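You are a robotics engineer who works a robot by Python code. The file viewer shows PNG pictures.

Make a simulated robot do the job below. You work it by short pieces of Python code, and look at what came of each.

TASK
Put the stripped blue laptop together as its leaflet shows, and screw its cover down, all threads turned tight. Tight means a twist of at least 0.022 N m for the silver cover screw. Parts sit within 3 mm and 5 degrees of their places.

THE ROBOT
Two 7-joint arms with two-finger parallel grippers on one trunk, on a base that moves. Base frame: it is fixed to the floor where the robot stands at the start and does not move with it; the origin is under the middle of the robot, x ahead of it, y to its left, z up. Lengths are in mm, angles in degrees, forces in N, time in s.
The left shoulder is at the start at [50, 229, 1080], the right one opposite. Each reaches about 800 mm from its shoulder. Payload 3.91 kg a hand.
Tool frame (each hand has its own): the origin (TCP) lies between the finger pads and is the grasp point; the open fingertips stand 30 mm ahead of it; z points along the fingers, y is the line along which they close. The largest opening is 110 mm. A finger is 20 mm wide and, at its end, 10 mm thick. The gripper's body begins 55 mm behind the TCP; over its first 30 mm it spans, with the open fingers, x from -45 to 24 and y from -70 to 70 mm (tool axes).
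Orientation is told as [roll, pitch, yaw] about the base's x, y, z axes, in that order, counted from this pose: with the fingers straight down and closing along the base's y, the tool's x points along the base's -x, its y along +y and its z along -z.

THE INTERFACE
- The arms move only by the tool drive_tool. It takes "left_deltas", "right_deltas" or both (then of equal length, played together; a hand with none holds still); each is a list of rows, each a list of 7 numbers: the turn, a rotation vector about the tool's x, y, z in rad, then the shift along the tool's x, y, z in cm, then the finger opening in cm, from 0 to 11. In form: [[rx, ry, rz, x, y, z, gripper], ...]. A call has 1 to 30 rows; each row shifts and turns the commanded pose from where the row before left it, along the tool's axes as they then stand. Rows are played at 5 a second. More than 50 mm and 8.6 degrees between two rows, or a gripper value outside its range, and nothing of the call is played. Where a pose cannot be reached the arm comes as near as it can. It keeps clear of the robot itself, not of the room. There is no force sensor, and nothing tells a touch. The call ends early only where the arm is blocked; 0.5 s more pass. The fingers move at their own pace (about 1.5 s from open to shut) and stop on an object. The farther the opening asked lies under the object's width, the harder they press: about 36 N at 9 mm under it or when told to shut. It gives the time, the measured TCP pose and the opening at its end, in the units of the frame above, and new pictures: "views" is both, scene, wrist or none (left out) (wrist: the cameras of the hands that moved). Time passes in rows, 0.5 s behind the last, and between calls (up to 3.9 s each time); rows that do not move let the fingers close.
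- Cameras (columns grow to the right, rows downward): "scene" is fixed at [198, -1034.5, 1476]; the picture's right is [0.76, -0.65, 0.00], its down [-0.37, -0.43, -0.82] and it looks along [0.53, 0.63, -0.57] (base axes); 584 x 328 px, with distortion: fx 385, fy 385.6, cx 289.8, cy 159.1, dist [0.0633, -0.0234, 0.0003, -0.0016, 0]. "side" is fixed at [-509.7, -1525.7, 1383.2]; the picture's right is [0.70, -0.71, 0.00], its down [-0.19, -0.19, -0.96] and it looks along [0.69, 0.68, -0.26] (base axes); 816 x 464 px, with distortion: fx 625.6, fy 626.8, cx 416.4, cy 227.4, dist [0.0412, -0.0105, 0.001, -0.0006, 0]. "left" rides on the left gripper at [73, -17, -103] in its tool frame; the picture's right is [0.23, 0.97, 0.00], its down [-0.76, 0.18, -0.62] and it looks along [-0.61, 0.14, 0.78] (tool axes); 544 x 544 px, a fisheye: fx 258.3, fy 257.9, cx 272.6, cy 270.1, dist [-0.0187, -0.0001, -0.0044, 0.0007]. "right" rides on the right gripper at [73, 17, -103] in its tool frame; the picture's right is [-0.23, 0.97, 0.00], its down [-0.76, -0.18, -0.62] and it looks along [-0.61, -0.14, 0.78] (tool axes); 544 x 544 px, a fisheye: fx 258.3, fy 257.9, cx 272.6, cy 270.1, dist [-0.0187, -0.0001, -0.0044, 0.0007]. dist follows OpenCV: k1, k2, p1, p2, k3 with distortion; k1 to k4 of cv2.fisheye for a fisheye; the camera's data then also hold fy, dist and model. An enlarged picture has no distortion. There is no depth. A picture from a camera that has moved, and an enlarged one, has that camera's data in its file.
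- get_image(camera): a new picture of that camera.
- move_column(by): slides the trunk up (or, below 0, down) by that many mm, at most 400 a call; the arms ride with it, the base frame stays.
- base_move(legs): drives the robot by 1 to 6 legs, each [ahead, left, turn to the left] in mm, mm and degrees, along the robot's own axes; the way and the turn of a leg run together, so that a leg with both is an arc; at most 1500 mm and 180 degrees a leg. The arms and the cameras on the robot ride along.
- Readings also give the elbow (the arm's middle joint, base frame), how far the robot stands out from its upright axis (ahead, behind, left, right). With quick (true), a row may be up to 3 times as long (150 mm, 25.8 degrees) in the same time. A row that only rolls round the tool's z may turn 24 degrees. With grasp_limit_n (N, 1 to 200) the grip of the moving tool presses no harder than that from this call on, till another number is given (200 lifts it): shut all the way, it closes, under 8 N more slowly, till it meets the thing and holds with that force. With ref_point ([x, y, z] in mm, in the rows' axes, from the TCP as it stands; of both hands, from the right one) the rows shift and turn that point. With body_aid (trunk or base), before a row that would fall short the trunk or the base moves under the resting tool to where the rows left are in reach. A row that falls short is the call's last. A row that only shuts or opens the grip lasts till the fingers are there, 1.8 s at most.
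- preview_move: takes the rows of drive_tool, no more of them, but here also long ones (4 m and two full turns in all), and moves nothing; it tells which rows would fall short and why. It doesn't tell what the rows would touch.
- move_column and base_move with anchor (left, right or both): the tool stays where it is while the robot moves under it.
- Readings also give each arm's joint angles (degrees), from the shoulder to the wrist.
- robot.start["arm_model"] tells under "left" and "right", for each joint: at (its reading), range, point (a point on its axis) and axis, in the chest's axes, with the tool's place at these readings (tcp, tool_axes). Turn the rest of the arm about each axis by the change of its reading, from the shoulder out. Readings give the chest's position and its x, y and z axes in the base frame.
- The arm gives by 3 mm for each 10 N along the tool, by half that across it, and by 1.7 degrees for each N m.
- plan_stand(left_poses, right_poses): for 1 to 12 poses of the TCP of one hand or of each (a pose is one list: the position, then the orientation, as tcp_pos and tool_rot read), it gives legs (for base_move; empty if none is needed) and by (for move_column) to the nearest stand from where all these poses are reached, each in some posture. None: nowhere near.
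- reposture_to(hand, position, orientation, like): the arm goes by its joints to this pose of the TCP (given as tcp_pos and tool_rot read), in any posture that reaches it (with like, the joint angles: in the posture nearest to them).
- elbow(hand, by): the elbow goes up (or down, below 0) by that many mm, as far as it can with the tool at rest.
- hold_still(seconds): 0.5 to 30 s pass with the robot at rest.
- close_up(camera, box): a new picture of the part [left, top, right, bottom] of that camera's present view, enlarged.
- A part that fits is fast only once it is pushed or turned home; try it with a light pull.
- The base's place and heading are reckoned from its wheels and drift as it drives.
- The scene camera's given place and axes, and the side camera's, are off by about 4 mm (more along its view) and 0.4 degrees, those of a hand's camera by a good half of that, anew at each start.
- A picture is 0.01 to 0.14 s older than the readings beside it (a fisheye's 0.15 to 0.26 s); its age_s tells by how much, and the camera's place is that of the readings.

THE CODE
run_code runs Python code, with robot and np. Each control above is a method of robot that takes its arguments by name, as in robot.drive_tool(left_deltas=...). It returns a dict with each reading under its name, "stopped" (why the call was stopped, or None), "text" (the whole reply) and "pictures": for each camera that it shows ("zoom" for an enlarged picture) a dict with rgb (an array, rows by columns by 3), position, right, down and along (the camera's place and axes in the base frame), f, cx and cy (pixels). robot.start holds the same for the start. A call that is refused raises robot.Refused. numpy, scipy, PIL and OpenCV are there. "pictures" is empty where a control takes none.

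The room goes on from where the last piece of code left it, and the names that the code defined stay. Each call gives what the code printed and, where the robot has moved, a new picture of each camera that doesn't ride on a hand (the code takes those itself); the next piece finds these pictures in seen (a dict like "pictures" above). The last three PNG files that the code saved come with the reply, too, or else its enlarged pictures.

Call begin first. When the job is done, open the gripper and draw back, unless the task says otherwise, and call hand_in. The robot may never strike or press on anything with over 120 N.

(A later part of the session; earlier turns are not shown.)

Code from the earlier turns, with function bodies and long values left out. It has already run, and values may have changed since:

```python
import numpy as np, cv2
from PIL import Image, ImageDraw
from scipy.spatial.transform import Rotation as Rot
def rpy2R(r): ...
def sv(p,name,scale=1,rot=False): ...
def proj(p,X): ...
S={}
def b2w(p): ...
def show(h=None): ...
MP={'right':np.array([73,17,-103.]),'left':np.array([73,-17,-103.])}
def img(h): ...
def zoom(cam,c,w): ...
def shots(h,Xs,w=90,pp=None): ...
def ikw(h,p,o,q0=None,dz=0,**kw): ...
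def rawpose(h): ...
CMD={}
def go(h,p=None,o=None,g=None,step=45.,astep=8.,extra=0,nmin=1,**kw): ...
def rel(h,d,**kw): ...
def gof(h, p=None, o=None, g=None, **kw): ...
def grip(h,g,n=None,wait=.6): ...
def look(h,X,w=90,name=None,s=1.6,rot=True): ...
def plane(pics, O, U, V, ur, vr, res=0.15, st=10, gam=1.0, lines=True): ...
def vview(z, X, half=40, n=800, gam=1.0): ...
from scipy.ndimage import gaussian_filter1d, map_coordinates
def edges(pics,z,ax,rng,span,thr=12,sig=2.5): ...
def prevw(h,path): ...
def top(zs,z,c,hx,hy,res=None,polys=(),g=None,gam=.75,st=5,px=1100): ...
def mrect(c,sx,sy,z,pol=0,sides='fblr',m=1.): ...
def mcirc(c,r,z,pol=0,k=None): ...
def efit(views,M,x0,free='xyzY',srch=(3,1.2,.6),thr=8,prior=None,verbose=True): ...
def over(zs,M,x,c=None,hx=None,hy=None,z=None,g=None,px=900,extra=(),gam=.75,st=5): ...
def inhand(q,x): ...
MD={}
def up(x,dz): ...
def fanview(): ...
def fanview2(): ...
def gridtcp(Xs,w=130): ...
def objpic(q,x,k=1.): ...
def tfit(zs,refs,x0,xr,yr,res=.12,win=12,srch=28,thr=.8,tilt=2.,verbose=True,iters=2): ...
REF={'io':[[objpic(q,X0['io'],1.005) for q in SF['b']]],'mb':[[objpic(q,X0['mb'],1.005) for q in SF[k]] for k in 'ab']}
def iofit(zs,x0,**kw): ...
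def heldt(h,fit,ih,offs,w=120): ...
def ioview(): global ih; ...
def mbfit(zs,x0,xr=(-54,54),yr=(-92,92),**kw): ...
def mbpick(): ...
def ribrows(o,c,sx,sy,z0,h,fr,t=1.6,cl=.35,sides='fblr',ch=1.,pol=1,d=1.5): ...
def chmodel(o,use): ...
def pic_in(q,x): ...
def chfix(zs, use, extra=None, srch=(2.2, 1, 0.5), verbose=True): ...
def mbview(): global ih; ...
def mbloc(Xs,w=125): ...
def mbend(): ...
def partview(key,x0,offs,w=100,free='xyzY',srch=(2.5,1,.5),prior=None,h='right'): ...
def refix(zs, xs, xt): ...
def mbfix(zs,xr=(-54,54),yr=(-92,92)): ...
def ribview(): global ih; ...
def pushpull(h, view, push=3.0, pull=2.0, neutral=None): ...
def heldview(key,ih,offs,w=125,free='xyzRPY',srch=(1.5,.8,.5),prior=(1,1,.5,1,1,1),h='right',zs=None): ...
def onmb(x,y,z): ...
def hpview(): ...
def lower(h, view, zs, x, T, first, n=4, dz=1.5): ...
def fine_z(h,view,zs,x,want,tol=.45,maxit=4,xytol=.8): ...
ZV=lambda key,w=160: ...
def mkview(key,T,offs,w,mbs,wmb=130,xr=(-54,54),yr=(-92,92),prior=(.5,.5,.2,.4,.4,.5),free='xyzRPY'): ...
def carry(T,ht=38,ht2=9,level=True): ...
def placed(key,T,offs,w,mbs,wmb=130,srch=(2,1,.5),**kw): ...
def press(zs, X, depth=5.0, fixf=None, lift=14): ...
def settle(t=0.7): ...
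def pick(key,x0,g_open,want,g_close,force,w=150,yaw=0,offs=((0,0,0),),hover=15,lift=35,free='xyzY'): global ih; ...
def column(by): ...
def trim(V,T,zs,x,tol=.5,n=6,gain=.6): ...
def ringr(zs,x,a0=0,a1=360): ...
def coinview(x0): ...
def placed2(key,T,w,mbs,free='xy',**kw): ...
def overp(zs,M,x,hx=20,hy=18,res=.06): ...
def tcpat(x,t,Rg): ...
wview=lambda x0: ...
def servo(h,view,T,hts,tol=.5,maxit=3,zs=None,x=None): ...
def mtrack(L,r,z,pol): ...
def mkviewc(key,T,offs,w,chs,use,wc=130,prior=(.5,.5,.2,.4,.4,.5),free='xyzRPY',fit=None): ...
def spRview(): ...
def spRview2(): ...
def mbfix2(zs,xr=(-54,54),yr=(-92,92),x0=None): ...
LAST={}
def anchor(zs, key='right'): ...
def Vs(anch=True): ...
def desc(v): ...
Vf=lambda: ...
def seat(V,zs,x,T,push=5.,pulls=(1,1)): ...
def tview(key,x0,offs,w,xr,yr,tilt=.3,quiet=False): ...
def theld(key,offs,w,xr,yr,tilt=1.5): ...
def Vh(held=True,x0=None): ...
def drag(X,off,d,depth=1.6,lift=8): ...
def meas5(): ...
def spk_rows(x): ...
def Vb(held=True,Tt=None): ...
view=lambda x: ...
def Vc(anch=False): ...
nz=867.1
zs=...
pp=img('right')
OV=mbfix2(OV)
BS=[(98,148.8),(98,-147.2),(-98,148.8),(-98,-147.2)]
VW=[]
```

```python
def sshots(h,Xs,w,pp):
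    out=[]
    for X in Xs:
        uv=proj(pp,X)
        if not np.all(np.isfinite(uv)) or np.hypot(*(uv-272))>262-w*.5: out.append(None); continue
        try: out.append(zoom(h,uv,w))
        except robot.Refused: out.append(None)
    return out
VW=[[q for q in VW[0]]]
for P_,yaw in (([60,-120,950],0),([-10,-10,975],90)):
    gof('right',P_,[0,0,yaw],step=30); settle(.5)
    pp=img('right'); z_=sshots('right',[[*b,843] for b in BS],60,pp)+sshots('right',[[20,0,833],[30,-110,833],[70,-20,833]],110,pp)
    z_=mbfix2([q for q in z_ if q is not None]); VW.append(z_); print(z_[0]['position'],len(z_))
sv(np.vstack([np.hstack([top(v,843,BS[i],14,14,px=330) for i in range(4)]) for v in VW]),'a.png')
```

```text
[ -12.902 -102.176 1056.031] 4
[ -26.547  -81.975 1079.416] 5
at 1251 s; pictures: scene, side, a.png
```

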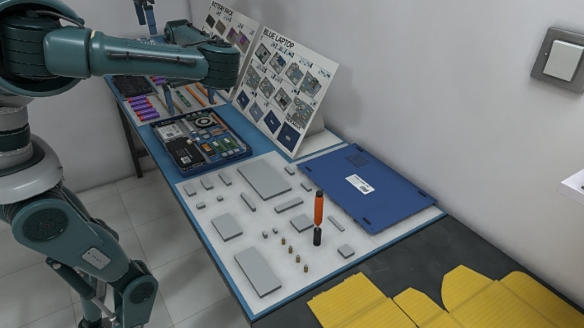

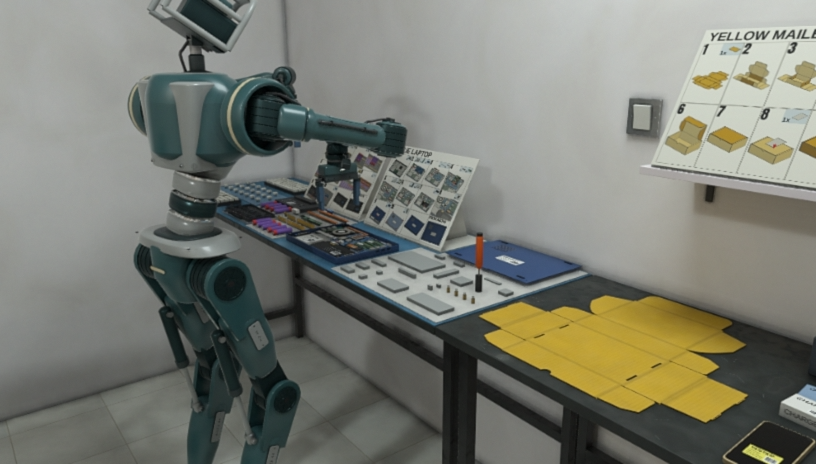

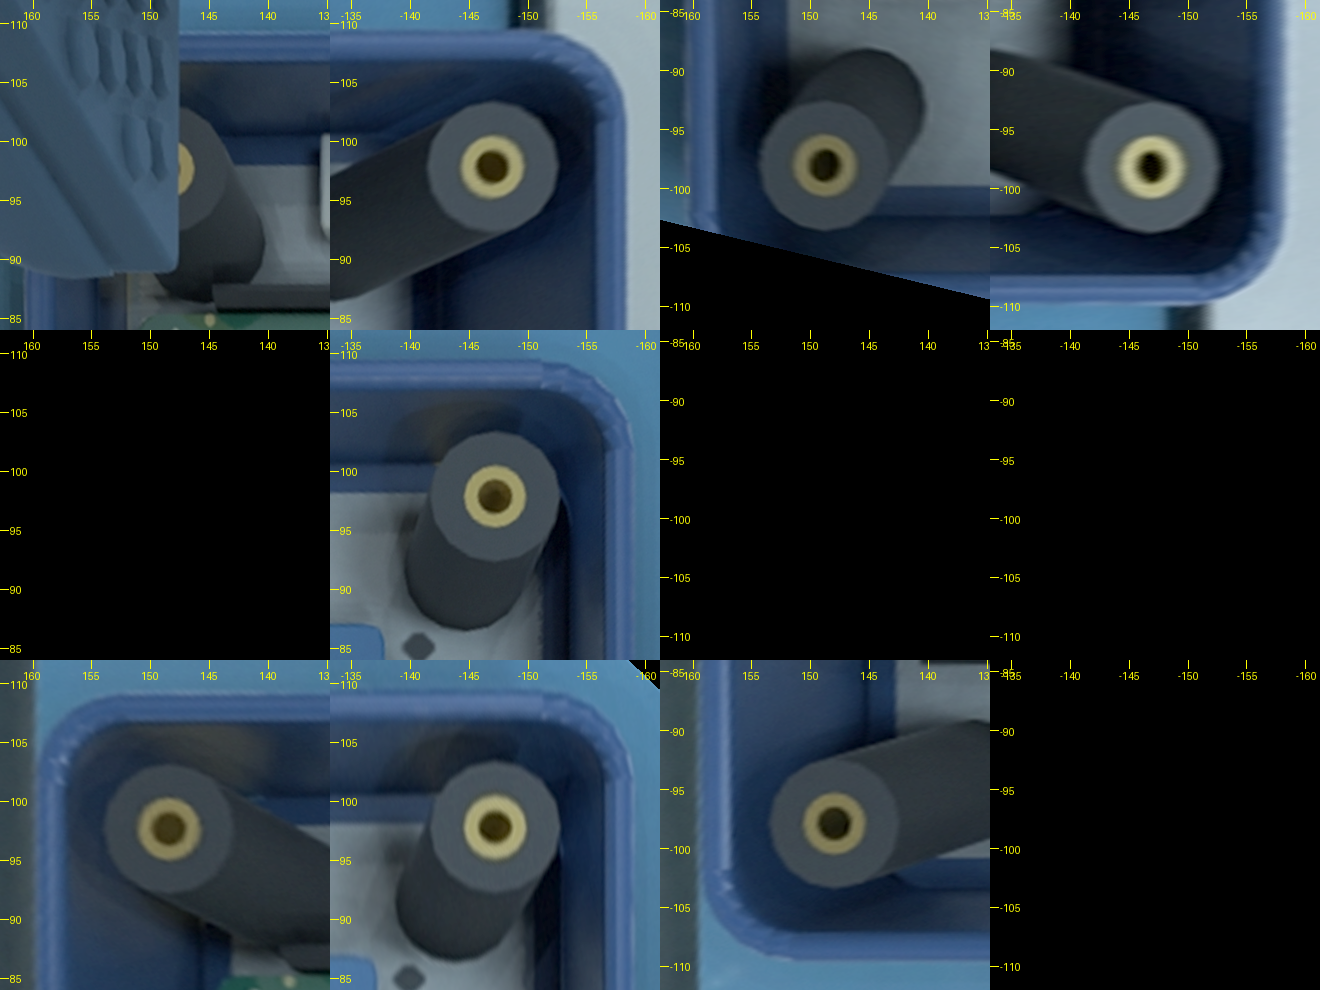

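```python
def Rside(tilt,s=1,yaw=0):
    # fingers point along +x, dipped by tilt; s=+1: camera on the left, s=-1: on the right
    return Rot.from_euler('z',yaw,degrees=True).as_matrix()@Rot.from_euler('y',-(90-tilt),degrees=True).as_matrix()@rpy2R([0,0,-90*s])
print(np.round(Rside(15),2)); show('right')
print(robot.start['arm_model']['right'].keys() if isinstance(robot.start['arm_model']['right'],dict) else type(robot.start['arm_model']['right']))
print([j['range'] for j in robot.start['arm_model']['right']['joints']] if 'joints' in robot.start['arm_model']['right'] else robot.start['arm_model']['right'])
print(S['chest position'],b2w(S['chest position']))
for s in(1,-1):
  for q0 in ([74,60,-90,100,76,-60,100],[40,60,-60,100,76,-30,100],[20,70,-20,100,0,30,0],[60,80,-90,100,120,-40,60],[30,80,-50,100,-60,40,-100]):
    q,e,el=ikw('right',np.array([165,-443,890.]),Rside(15,s),q0=q0); print(s,np.round(q),round(e,2),np.round(b2w(el)))
```

```text
[[-0.    0.26  0.97]
 [ 1.    0.    0.  ]
 [-0.    0.97 -0.26]]
right [ -9.2 -10.2 973.7] [-0.1  0.4 89.8] open 109.9 J [ 76  30 -89 107  77 -88   0] elb z 1181 t 1251.1
dict_keys(['at', 'range', 'point', 'axis', 'slides', 'tcp', 'tool_axes'])
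{'at': [3.12, 121.29, 7.39, 103.46, 122.89, -92.21, 15.31], 'range': [[-66.0, 170.0], [-23.0, 147.0], [-147.0, 147.0], [2.0, 144.0], [-164.0, 164.0], [-115.0, 115.0], [-172.0, 172.0]], 'point': [[50.0, -164.6, 0.0], [50.0, -229.0, 0.0], [47.4, -308.5, 48.2], [60.9, -492.6, 164.0], [157.5, -483.6, 178.6], [354.1, -429.7, 186.4], [354.1, -429.7, 131.4]], 'axis': [[0.0, -1.0, 0.0], [-0.9985, 0.0, -0.0544], [-0.0282, -0.8545, 0.5186], [-0.1745, 0.5151, 0.8392], [0.9638, 0.2638, 0.0385], [0.264, -0.9645, -0.0001], [-0.0001, 0.0001, -1.0]], 'slides': [False, False, False, False, False, False, False], 'tcp': [354.1, -429.7, -3.6], 'tool_axes': [[-1.0, 0.0, 0.0001], [0.0, 1.0, 0.0001], [-0.0001, 0.0001, -1.0]]}
[224.1, -25.8, 1246.4] [-426.908  -24.488 1246.4  ]
1 [ -3.  68. -33.  84. 114.  28.  52.] 0.0 [-248. -509. 1121.]
1 [-13.  39.  11.  84.  28.  -5. 103.] 0.0 [-311. -435. 1009.]
1 [-11.  33.  17.  84.  60.  -9.  64.] 0.0 [-313. -410.  990.]
1 [ 41.  76. -92.  84. 121.  41.  65.] 0.0 [-196. -508. 1173.]
1 [   9.   73.  -51.   84.  -63.  -33. -122.] 0.0 [-229. -512. 1143.]
-1 [  53.   75. -108.   84.  -58.  -44.   67.] 0.0 [-184. -505. 1183.]
-1 [ 42.  76. -94.  84. -59. -42.  65.] 0.0 [-195. -508. 1174.]
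-1 [-14.  53.  -5.  84. -64. -12.  32.] 0.0 [-292. -481. 1059.]
-1 [ 42.  76. -94.  84. -59. -42.  65.] 0.0 [-194. -508. 1174.]
-1 [-13.  41.   9.  84.   8.  -4. -55.] 0.0 [-310. -442. 1014.]
at 1251 s; pictures: none, as the robot has not moved
```

```python
go('right',[20,-200,1030],[0,0,20],step=35); gof('right',[235,-400,1010],[0,-12,-10],step=35); settle(.6); show('right')
pp=img('right'); sv(pp,'b.png',1.5,True)
CV1=[q for q in sshots('right',[[xx,yy,835] for xx in(215,340) for yy in(-330,-443,-555)],130,pp) if q is not None]
sv(top(CV1,835,(283,-443),125,175,px=1500,st=10,gam=.65),'a.png')
```

```text
right [ 235.8 -399.3 1009.1] [  0.1 -12.3 -10.4] open 109.9 J [ 78  60 -78  61  79 -77  25] elb z 1210 t 1259.2
at 1259 s; pictures: scene, side, b.png, a.png
```

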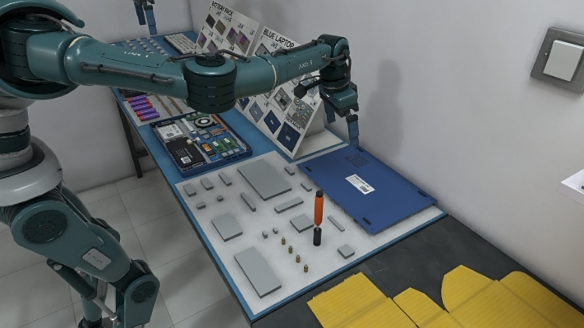

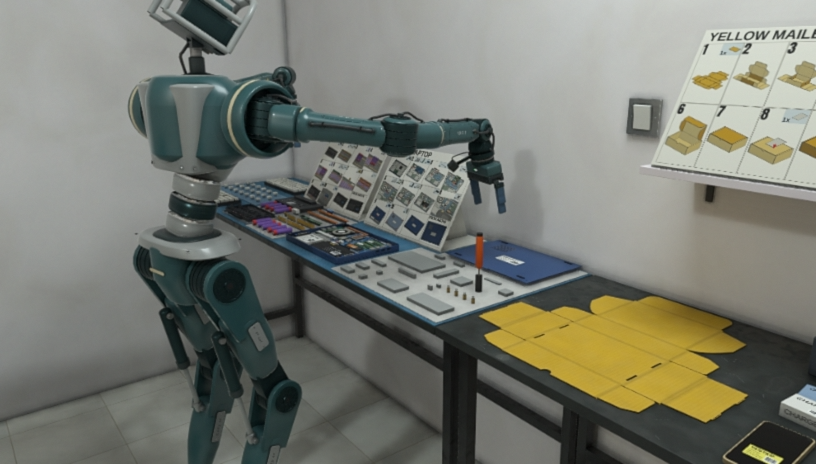

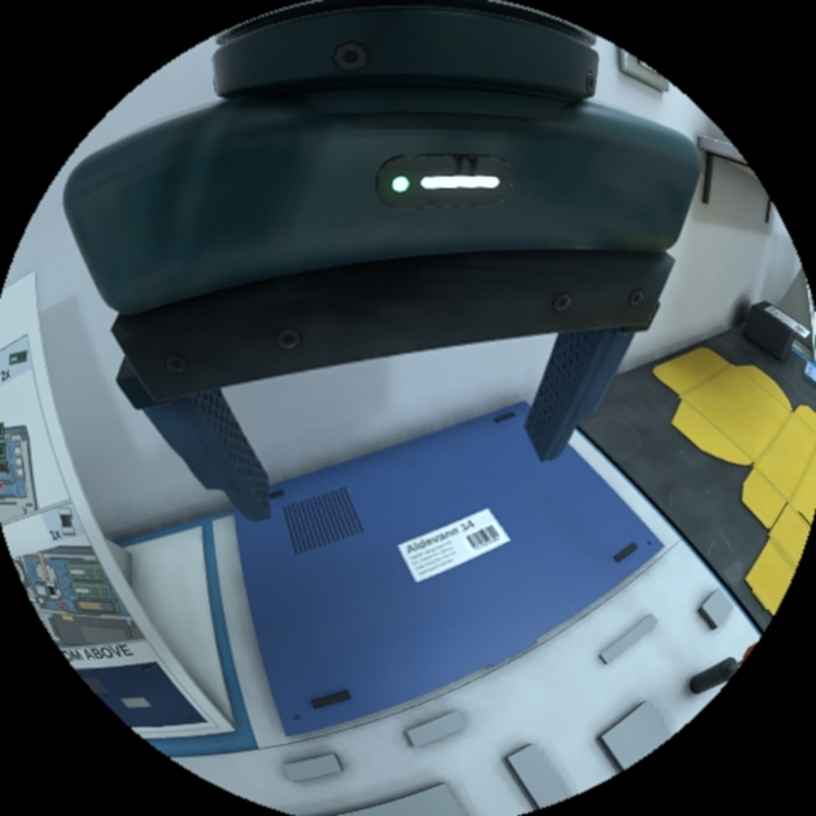

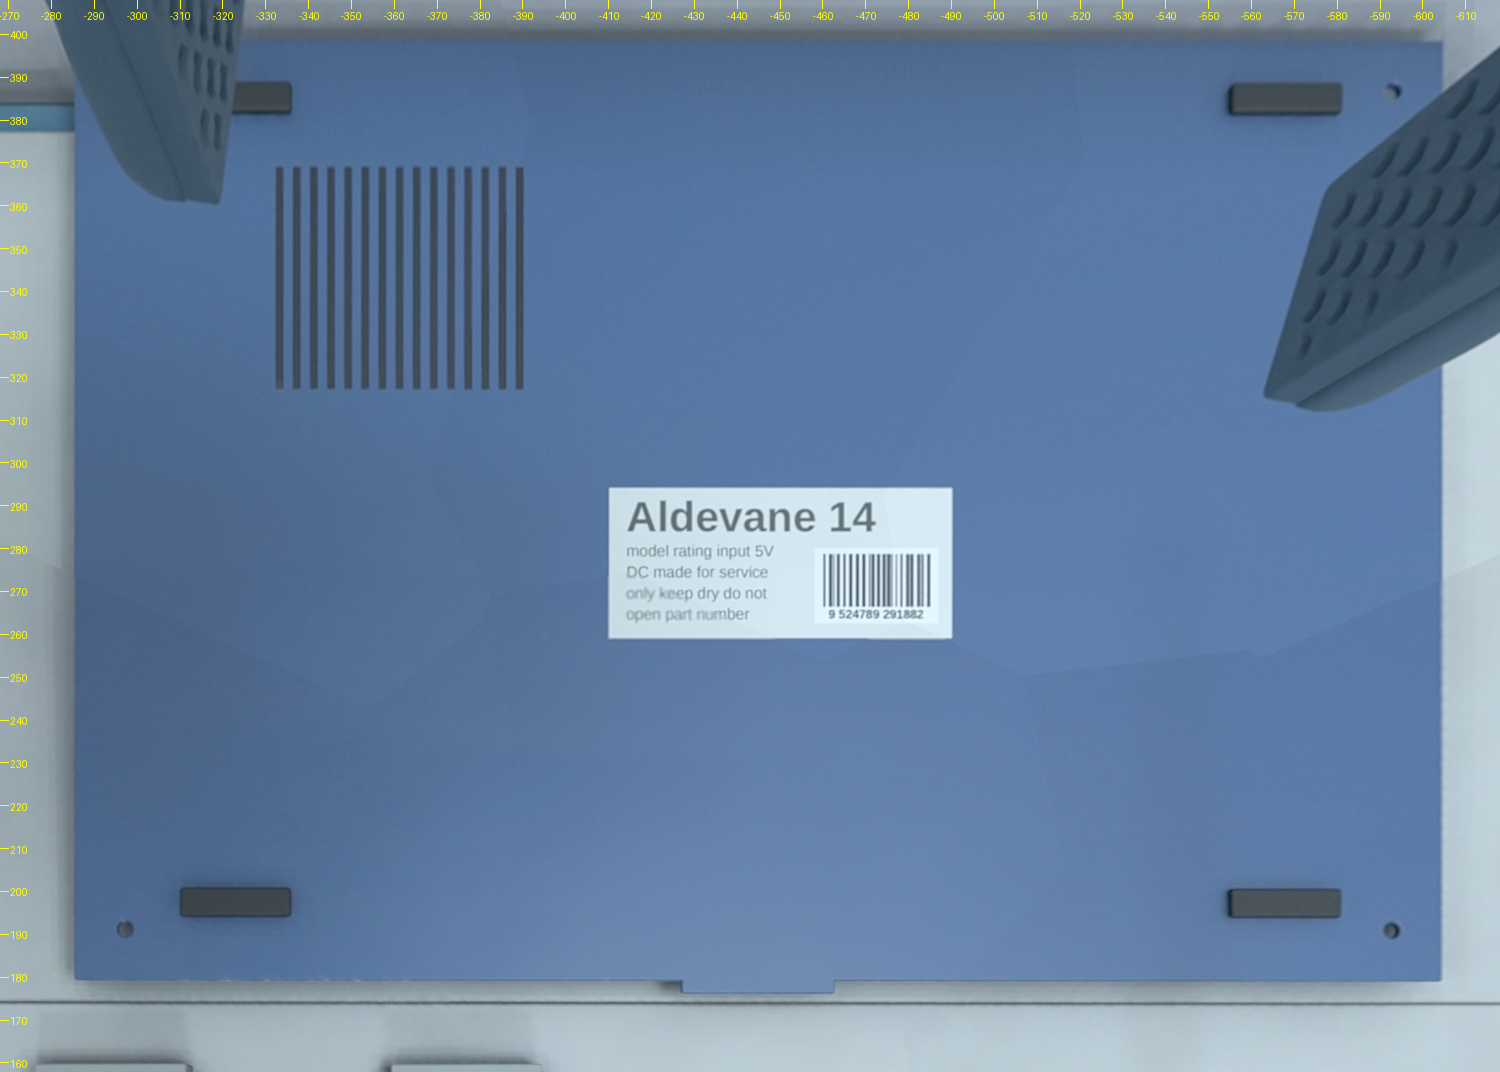

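```python
CVH=np.vstack([mcirc((sx*98,sy*148),1.85,0,1) for sx,sy in((-1,1),(-1,-1),(1,-1))])
xc=efit(CV1,np.vstack([mrect((0,0),219,319,0,1,'fblr',30),CVH]),[288.9,-445,834.6,0,0,0],'xyzY',(2,1,.5))
print(CV1[0]['position'])
path=[((130,-350,1000),(0,-30,0)),((130,-350,980),(0,-65,0)),((140,-350,897),(0,-65,0))]
prevw('right',path)
q0=S['right_joint angles']
for p_,o_ in path:
    q0,e,el=ikw('right',np.array(p_,float),o_,q0=q0); print(np.round(q0),round(e,2),np.round(b2w(el)))
```

```text
fit [ 288.64 -444.77  835.18    0.      0.     -0.06] n 575/884 inl 519 med 0.03
[ 146.066 -367.134 1096.345]
every row is in reach
[ 62.  84. -74. 109.  61. -58.  47.] 0.0 [-206. -521. 1220.]
[ 53.  87. -88. 117. -15. -43. 109.] 0.0 [-225. -529. 1218.]
[ 44.  77. -89. 103. -29. -43. 122.] 0.0 [-195. -509. 1174.]
at 1259 s; pictures: scene, side
```

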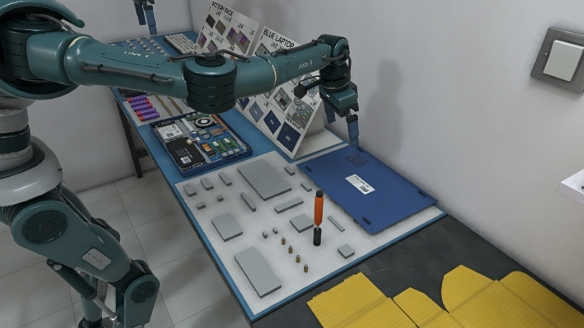

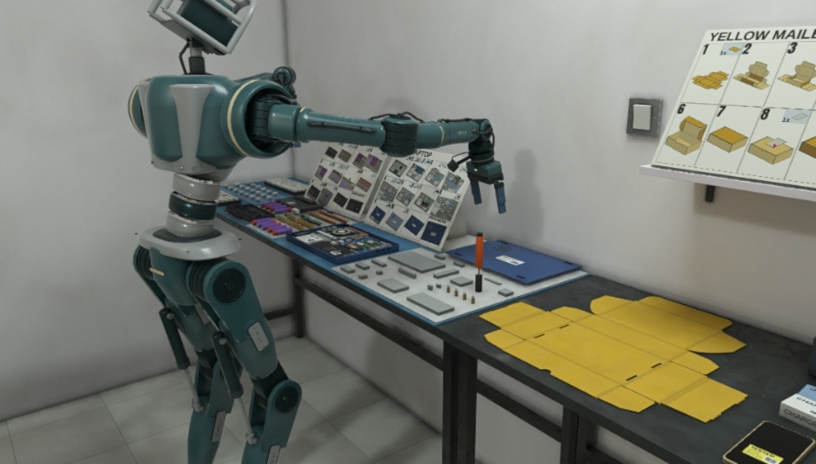

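```python
XCV=np.array([288.7,-444.8,835,0,0,-.06])
go('right',[130,-370,1000],[0,-30,0],step=30,astep=5); go('right',[130,-370,980],[0,-65,0],step=30,astep=5)
gof('right',[140,-370,905],step=12); show('right')
pp=img('right'); sv(pp,'a.png',1.5,True)
u1=zoom('right',proj(pp,[180,-300,830]),70); u2=zoom('right',proj(pp,[180,-440,830]),70)
sv(vview(u1,[180,-300,830],30,1000,.6),'b.png'); sv(vview(u2,[180,-440,830],30,1000,.6),'c.png'); print(u1['position'])
```

```text
right [ 139.6 -369.6  904.9] [  0.  -64.8  -0.1] open 109.9 J [ 49  78 -95 102 -31 -41 126] elb z 1189 t 1266.2
[  13.794 -353.485  883.062]
at 1266 s; pictures: scene, side, a.png, b.png, c.png
```

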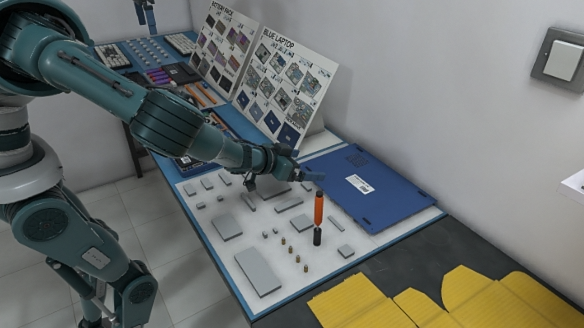

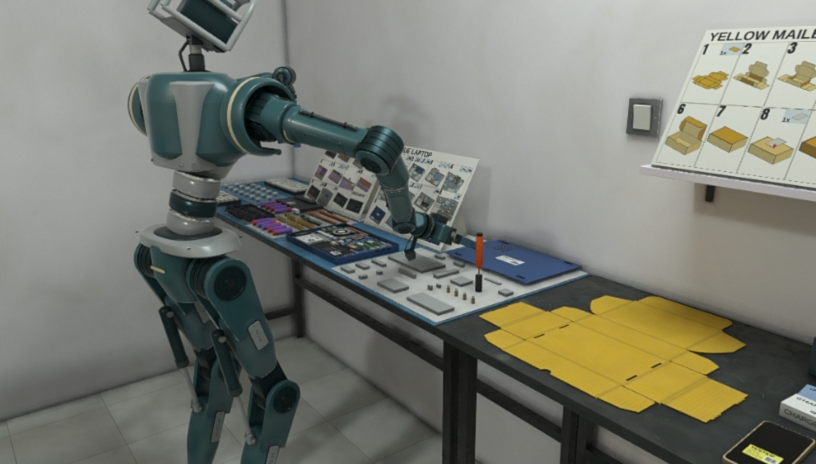

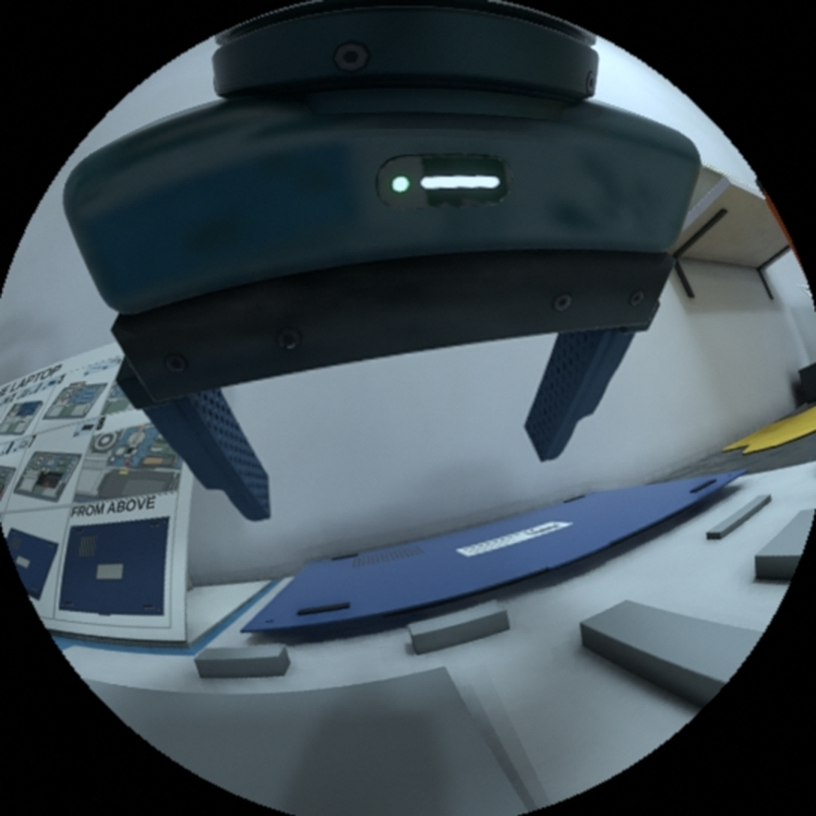

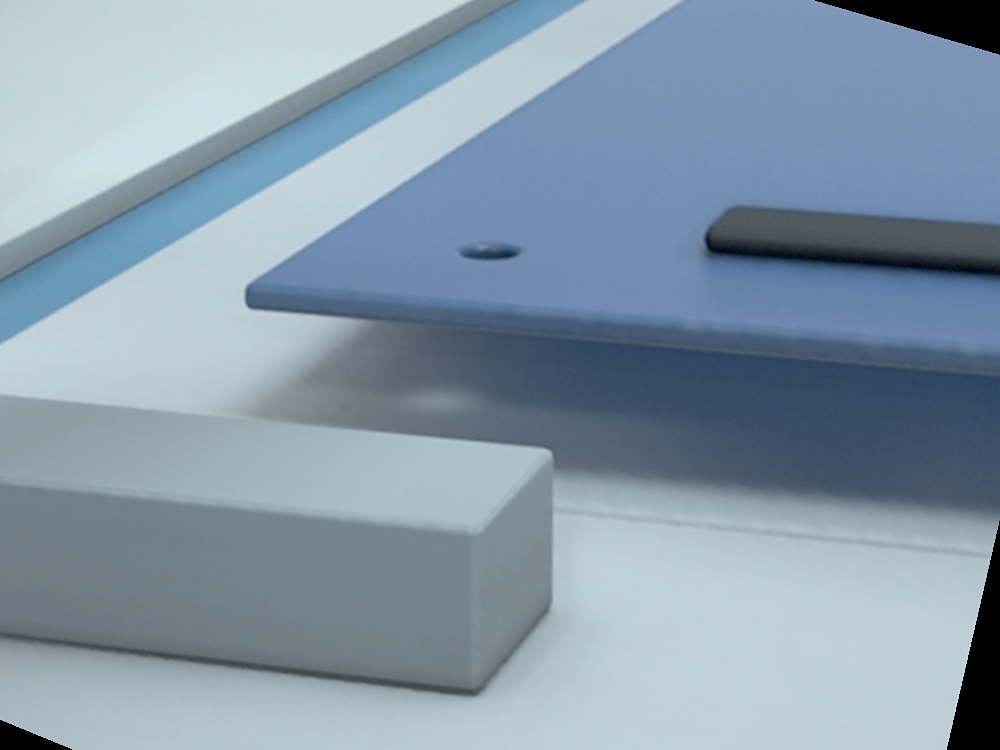

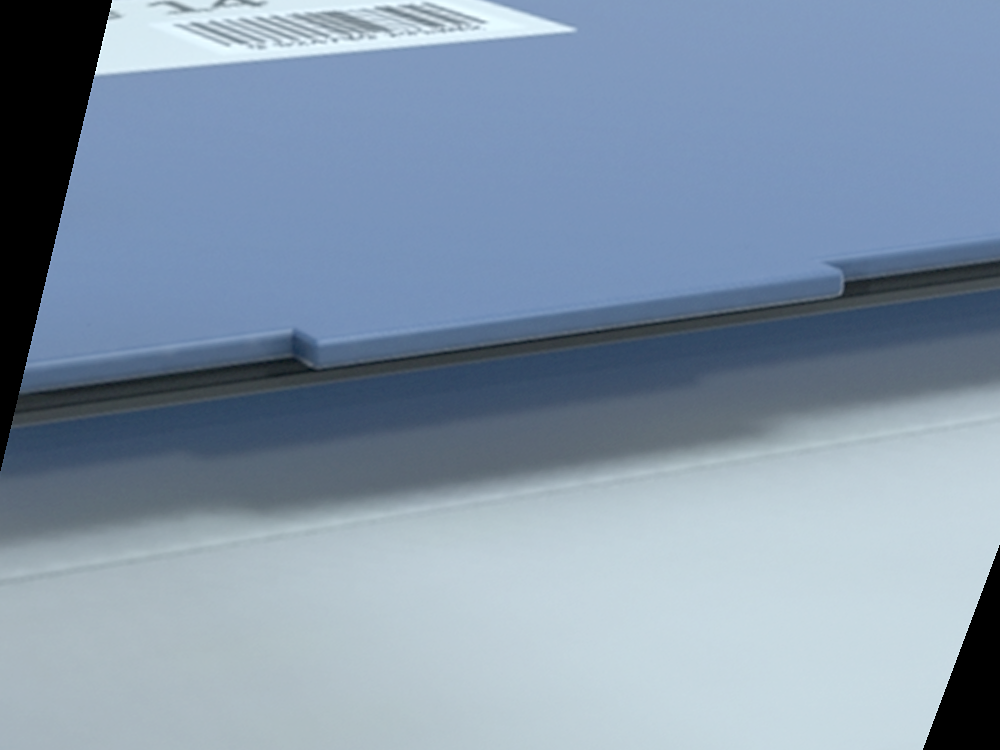

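```python
us=[zoom('right',proj(pp,[180,yy,830]),80) for yy in(-345,-400,-500,-560)]+[u1,u2]
a=plane(us,[179.3,0,0],[0,-1,0],[0,0,1],(280,450),(815,842),.12,5,.55,False); b=plane(us,[179.3,0,0],[0,-1,0],[0,0,1],(440,610),(815,842),.12,5,.55,False)
sv(np.vstack([a,b]),'a.png')
print(edges(CV1,835,0,(170,184),(-415,-400),8), edges(CV1,835,0,(170,184),(-455,-435),8),edges(CV1,835,0,(370,405),(-283,-278),8),edges(CV1,835,0,(390,410),(-460,-440),8))
for y0 in (405,415,445,475):
    s_=plane(us,[179.3,0,0],[0,-1,0],[0,0,1],(y0-3,y0+3),(817,838),.05,0).astype(float).mean(1)
    d=np.linalg.norm(gaussian_filter1d(s_,2,axis=0,order=1),axis=1)/.05; zz_=838-np.arange(len(d))*.05
    print(y0,[(round(zz_[i],2),int(d[i])) for i in range(1,len(d)-1) if d[i]>d[i-1] and d[i]>=d[i+1] and d[i]>14])
```

```text
[(173.75, -131), (174.4, 173), (175.55, -21), (177.25, -18), (178.3, -21), (179.2, -55), (179.65, 57), (180.05, -12)] [(173.55, -104), (174.35, 127), (175.3, -30), (176.2, -63), (176.6, 62), (177.05, -8)] [(377.2, -65), (383.4, -44), (384.3, 22), (387.5, 8), (392.1, 16), (403.4, -36)] [(398.35, -11), (401.2, 17), (406.35, 14)]
405 [(np.float64(835.0), 29), (np.float64(834.8), 55), (np.float64(834.45), 178), (np.float64(833.5), 49), (np.float64(833.1), 202), (np.float64(832.65), 44), (np.float64(832.25), 31), (np.float64(831.95), 89), (np.float64(831.4), 65), (np.float64(831.15), 53), (np.float64(829.5), 20), (np.float64(828.3), 38), (np.float64(824.3), 85), (np.float64(822.85), 68), (np.float64(822.45), 88), (np.float64(822.05), 62), (np.float64(820.25), 39)]
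415 [(np.float64(835.05), 26), (np.float64(834.8), 74), (np.float64(834.5), 186), (np.float64(833.55), 53), (np.float64(833.1), 211), (np.float64(832.65), 45), (np.float64(832.3), 34), (np.float64(831.95), 90), (np.float64(831.4), 66), (np.float64(831.15), 60), (np.float64(829.5), 19), (np.float64(828.35), 37), (np.float64(824.4), 85), (np.float64(823.5), 35), (np.float64(822.85), 65), (np.float64(822.5), 89), (np.float64(822.05), 58)]
445 [(np.float64(834.1), 29), (np.float64(833.6), 220), (np.float64(832.65), 52), (np.float64(832.2), 262), (np.float64(831.9), 57), (np.float64(831.4), 81), (np.float64(829.65), 19), (np.float64(827.75), 36), (np.float64(823.75), 102), (np.float64(822.95), 127), (np.float64(822.5), 55), (np.float64(822.15), 57), (np.float64(821.55), 27), (np.float64(820.8), 17)]
475 [(np.float64(835.15), 23), (np.float64(834.6), 156), (np.float64(833.2), 160), (np.float64(832.45), 33), (np.float64(832.05), 90), (np.float64(831.55), 46), (np.float64(831.25), 53), (np.float64(828.7), 40), (np.float64(824.8), 103), (np.float64(824.55), 106), (np.float64(823.1), 59), (np.float64(822.6), 46), (np.float64(822.2), 55), (np.float64(820.9), 16)]
at 1266 s; pictures: a.png
```

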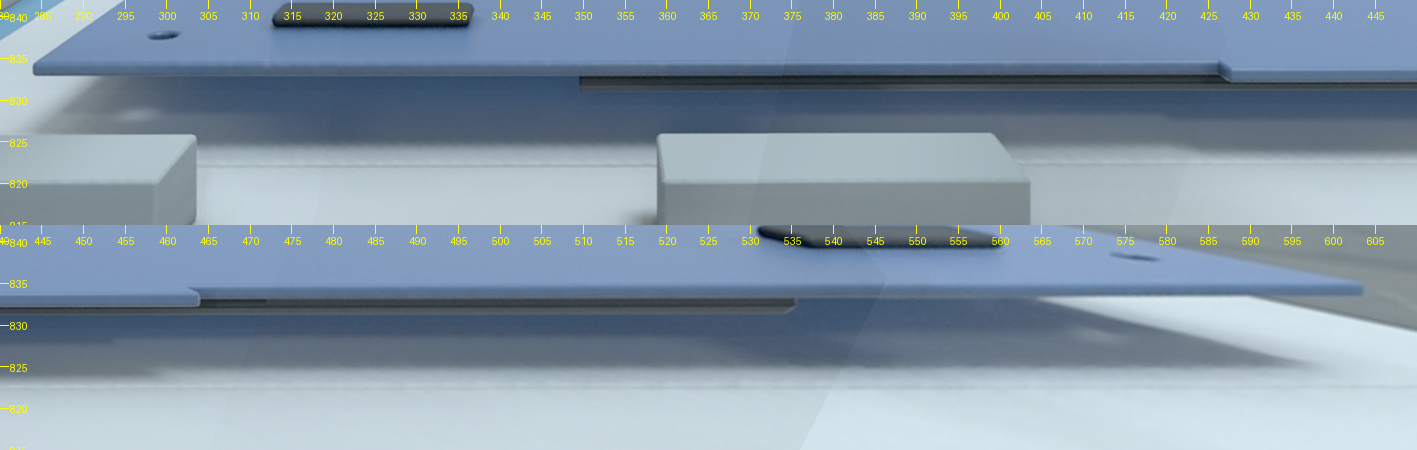

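```python
p,R=rawpose('right'); cb=p+R@MP['right']
z1_=look('scene',cb+[20,0,20],90,'a',1.8); z2_=look('side',cb+[20,0,20],90,'b',1.8)
def marks(z,pts,name,s=1.8):
    a=cv2.resize(z['rgb'],None,fx=s,fy=s,interpolation=cv2.INTER_CUBIC).copy()
    for P in pts: u=proj(z,P)*s; cv2.circle(a,(int(u[0]),int(u[1])),3,(255,0,0),-1)
    Image.fromarray(a).save(name)
pts=[cb+R@np.array([a,b,c]) for a,b,c in[(0,0,0),(20,0,0),(-20,0,0),(0,20,0),(0,-20,0),(0,0,20),(0,0,-20),(0,0,-40)]]+[p]
marks(z1_,pts,'a.png'); marks(z2_,pts,'b.png')
us2=[zoom('right',proj(pp,[147,-375,826]),80)]
sv(plane(us2,[146.5,0,0],[0,-1,0],[0,0,1],(350,400),(818,838),.06,2,.7,False),'c.png')
```

```text
at 1266 s; pictures: a.png, b.png, c.png
```

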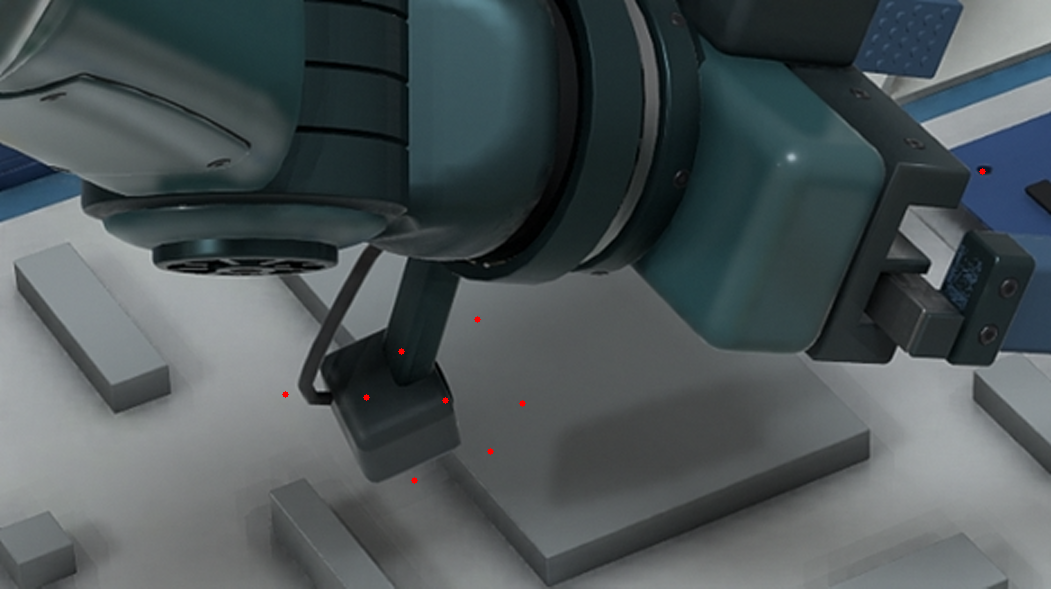

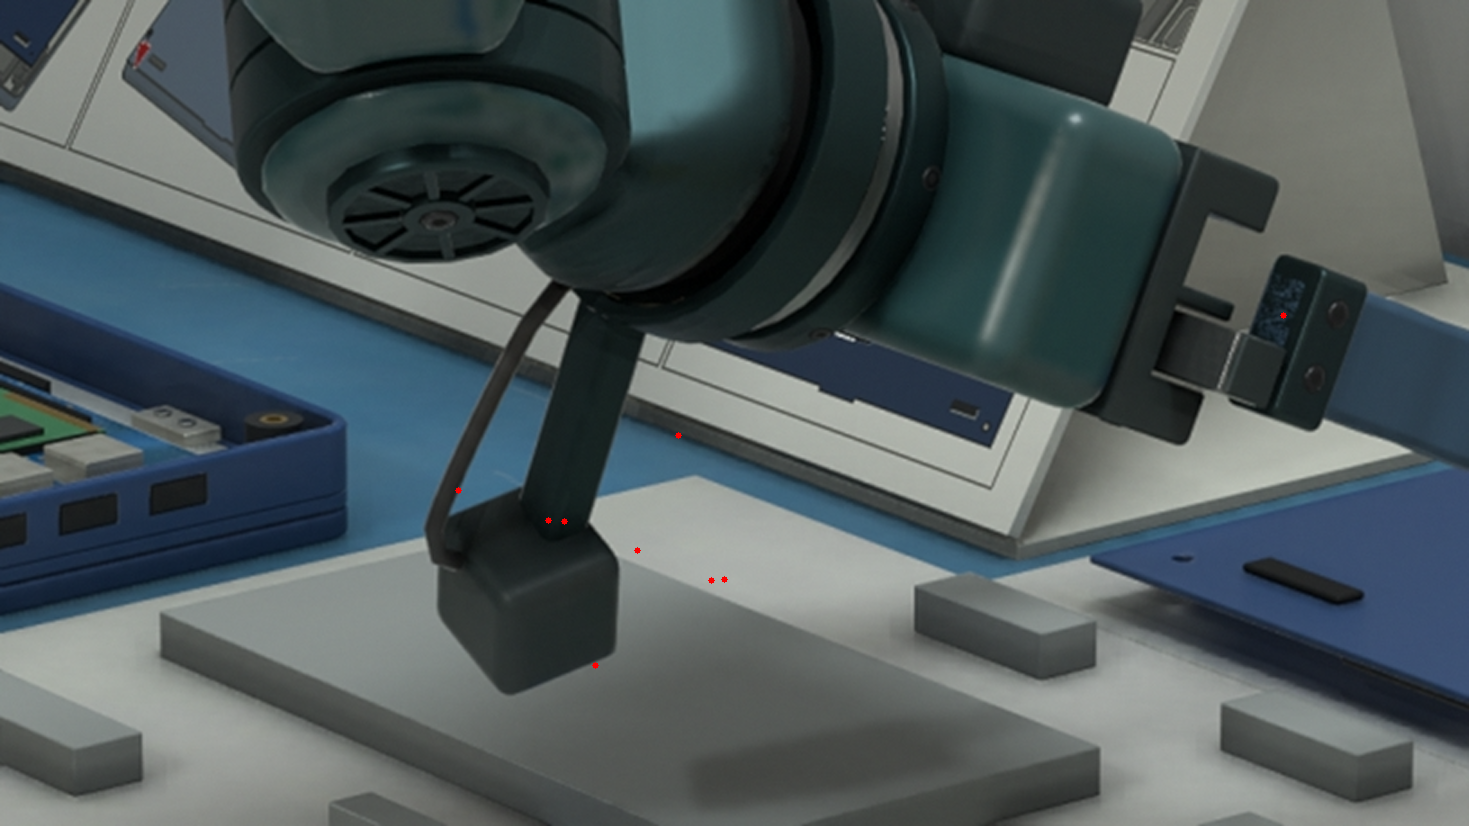

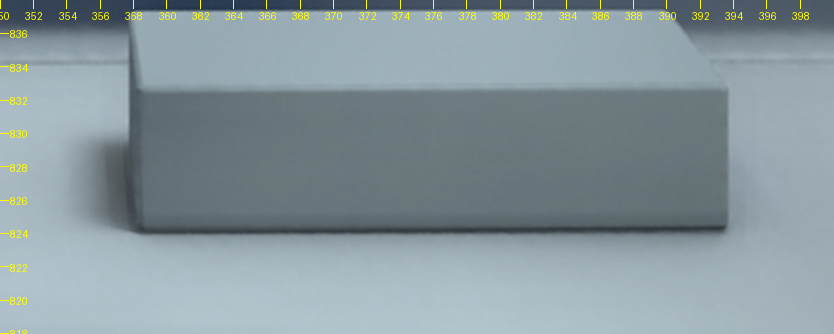

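```python
def tcp_pad(Pt,th,g,s=-1,L=0.):
    # TCP for which the lower pad's point L mm behind its tip edge stands at Pt
    R=Rside(th,s); return np.array(Pt,float)-R@[0,-s*g/2,29.4-L],R
YG=-428.
path=[((130,-370,960),Rside(40,-1)),tcp_pad((165,YG,870),50,30),tcp_pad((178,YG,831),50,30),tcp_pad((178,YG,857),36,30),tcp_pad((178,YG,857),36,30,L=22),tcp_pad((184,YG,878),19,30,L=22),tcp_pad((190,YG,893),19,4,L=22),tcp_pad((170,YG,1000),10,4,L=22)]
prevw('right',[((130,-370,960),(0,-55,0))]+path)
q0=S['right_joint angles']
for p_,R_ in path:
    q0,e,el=ikw('right',np.array(p_,float),R_,q0=q0); 
    cs=[p_+R_@np.array(c) for c in ([24,70,-55],[24,70,-85],[100,17,-115],[0,50,-150])]
    print(np.round(p_),np.round(q0),round(e,2),np.round(b2w(el)),'low body',np.round(cs[0]),'cam',np.round(cs[2]))
```

```text
every row is in reach
[ 130 -370  960] [ 58.  87. -89. 112.  16. -36.  -6.] 0.0 [-225. -529. 1229.] low body [  43. -394.  942.] cam [  31. -470. 1021.]
[ 158. -428.  902.] [ 57.  82. -90.  91.  44. -26. -34.] 0.0 [-201. -518. 1211.] low body [  69. -452.  899.] cam [  71. -528.  979.]
[ 171. -428.  863.] [ 54.  75. -91.  83.  41. -21. -30.] 0.0 [-180. -504. 1189.] low body [  82. -452.  860.] cam [  84. -528.  940.]
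[ 163. -428.  886.] [ 49.  80. -90.  90. -13. -22.  21.] 0.0 [-199. -515. 1196.] low body [  77. -452.  862.] cam [  60. -528.  940.]
[ 181. -428.  873.] [ 49.  76. -90.  84. -13. -20.  21.] 0.0 [-186. -505. 1183.] low body [  95. -452.  849.] cam [  78. -528.  927.]
[ 182. -428.  895.] [ 43.  75. -90.  85. -51. -35.  56.] 0.0 [-190. -505. 1174.] low body [ 107. -452.  846.] cam [  68. -528.  916.]
[ 184. -428.  897.] [ 44.  75. -90.  85. -50. -35.  56.] 0.0 [-190. -506. 1175.] low body [ 109. -452.  849.] cam [  69. -528.  919.]
[ 163. -428. 1003.] [ 45.  88. -85. 102. -49. -40.  51.] 0.0 [-232. -531. 1227.] low body [  97. -452.  944.] cam [  47. -528. 1006.]
at 1266 s; pictures: scene, side
```

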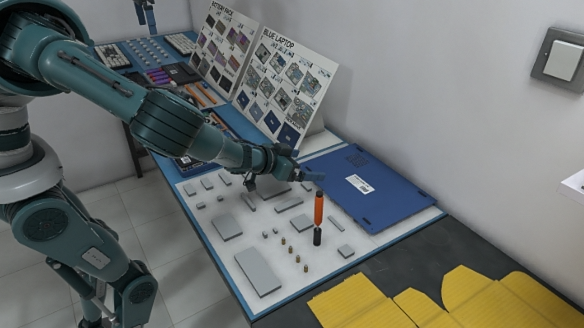

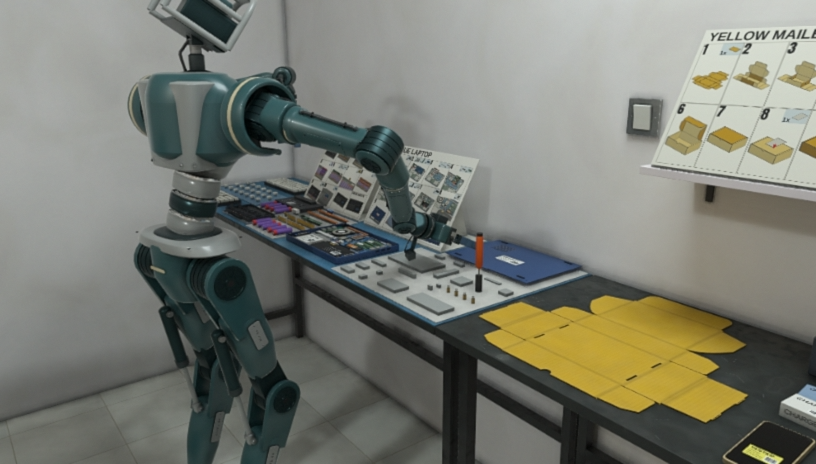

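```python
YG=-424.
go('right',[130,-370,960],[0,-55,0],g=30,step=20); go('right',[130,-370,960],Rside(45,-1),astep=7)
gof('right',*tcp_pad((165,-400,865),50,30),step=15)
gof('right',*tcp_pad((169,YG,840),50,30),step=6); show('right')
pp=img('right'); sv(pp,'a.png',1.5,True)
z_=zoom('right',proj(pp,[175,YG-8,833]),70); sv(vview(z_,[175,YG-8,833],24,1000,.65),'b.png')
look('scene',[70,-540,930],70,'c',1.5); print(z_['position'])
```

```text
right [ 160.7 -422.6  872.9] [-40.1  -0.3  90. ] open 29.7 J [ 59  77 -97  87  37 -22 -24] elb z 1204 t 1279.1
[  80.348 -497.118  942.026]
at 1279 s; pictures: scene, side, a.png, b.png, c.png
```

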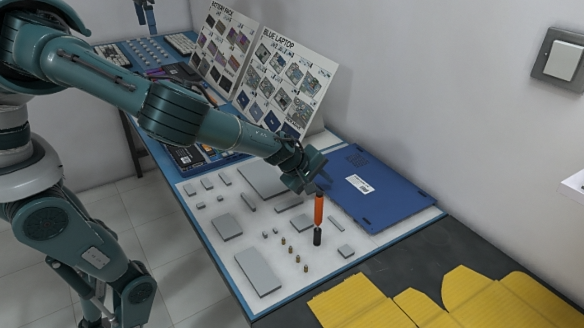

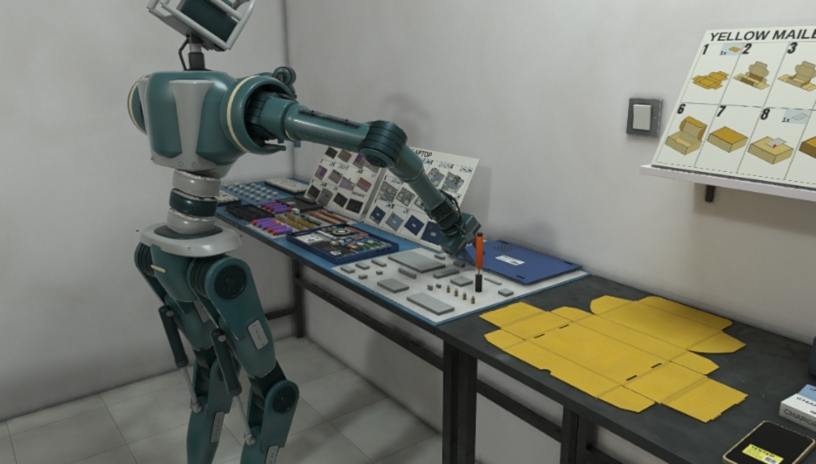

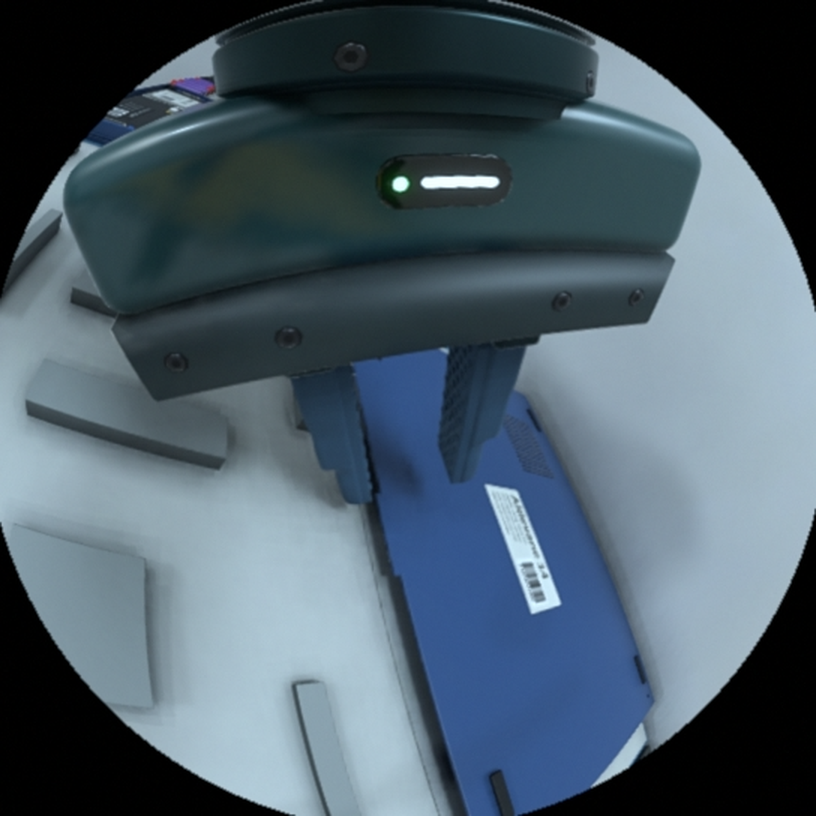

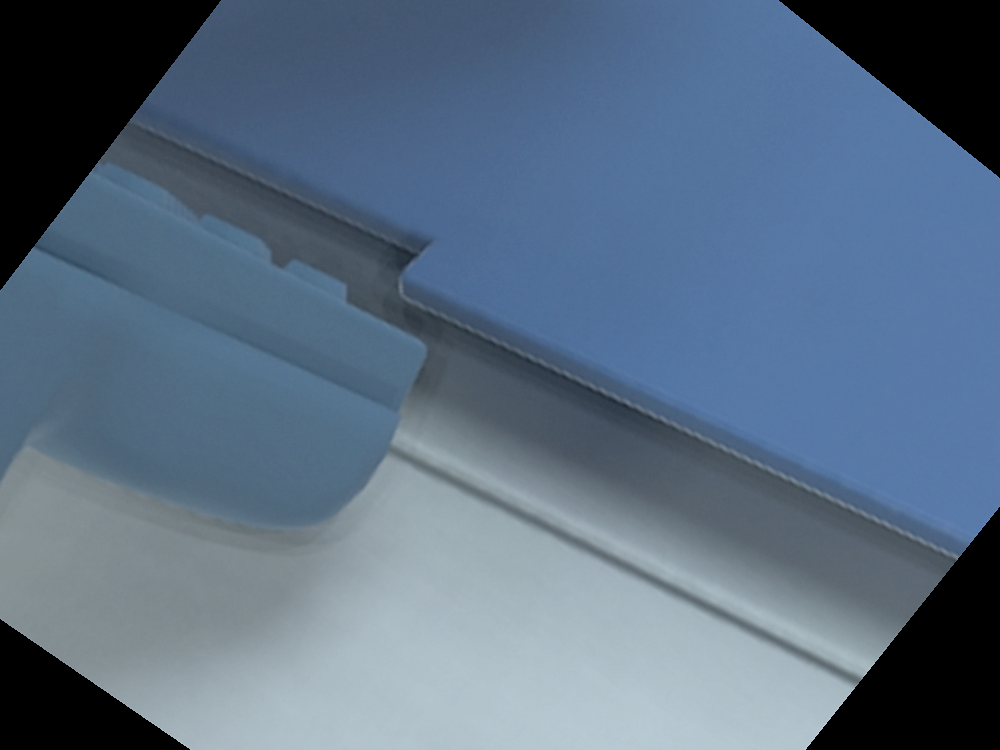

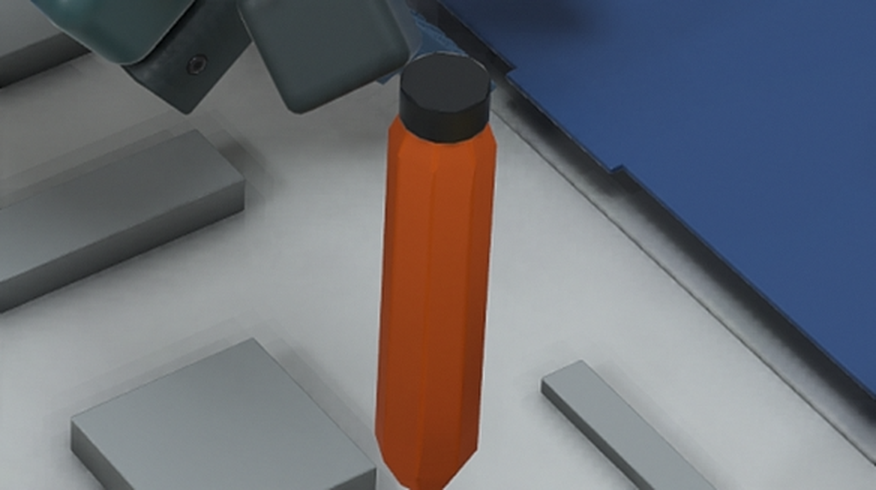

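```python
REF['cov']=[objpic(q,xc) for q in CV1]
rc=REF['cov']
print(edges(rc,0,0,(-35,12),(31,34),30),edges(rc,0,1,(-50,40),(-28.5,-26.5),30))
print('tab',edges(rc,0,1,(-25,25),(-112,-110.5),15),edges(rc,0,0,(-116,-105),(-10,10),15),'front',edges(rc,0,0,(-116,-105),(30,60),15),'back',edges(rc,0,0,(105,114),(-60,0),8))
print('sides',edges(rc,0,1,(155,164),(-50,50),15),edges(rc,0,1,(-164,-155),(-50,0),15))
for sx,sy in((-1,1),(-1,-1),(1,-1)): efit(rc,mcirc((0,0),1.85,0,1),[sx*98,sy*148,0,0,0,0],'xy',(1,.5))
sv(np.hstack([top(rc,0,(sx*98,sy*148),6,6,px=400,st=2) for sx,sy in((-1,1),(-1,-1),(1,-1))]),'a.png')
```

```text
[(-29.6, 185), (5.55, -213)] [(-45.2, 222), (34.85, -184)]
tab [(-18.05, -50), (17.5, -101), (18.05, 39), (23.1, 21)] [(-115.1, -104), (-114.3, 128), (-113.35, -30), (-112.45, -63), (-112.05, 63)] front [(-114.95, -132), (-114.3, 167), (-113.05, -21), (-110.35, -20), (-109.5, -55), (-109.1, 57)] back [(109.75, -10), (112.45, 17)]
sides [(159.5, 41), (162.65, 20)] [(-159.45, -92)]
fit [-97.67 147.44   0.     0.     0.     0.  ] n 16/16 inl 14 med 0.13
fit [ -97.53 -147.77    0.      0.      0.      0.  ] n 16/16 inl 16 med 0.02
fit [  98.08 -147.82    0.      0.      0.      0.  ] n 15/16 inl 15 med 0.08
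at 1279 s; pictures: a.png
```

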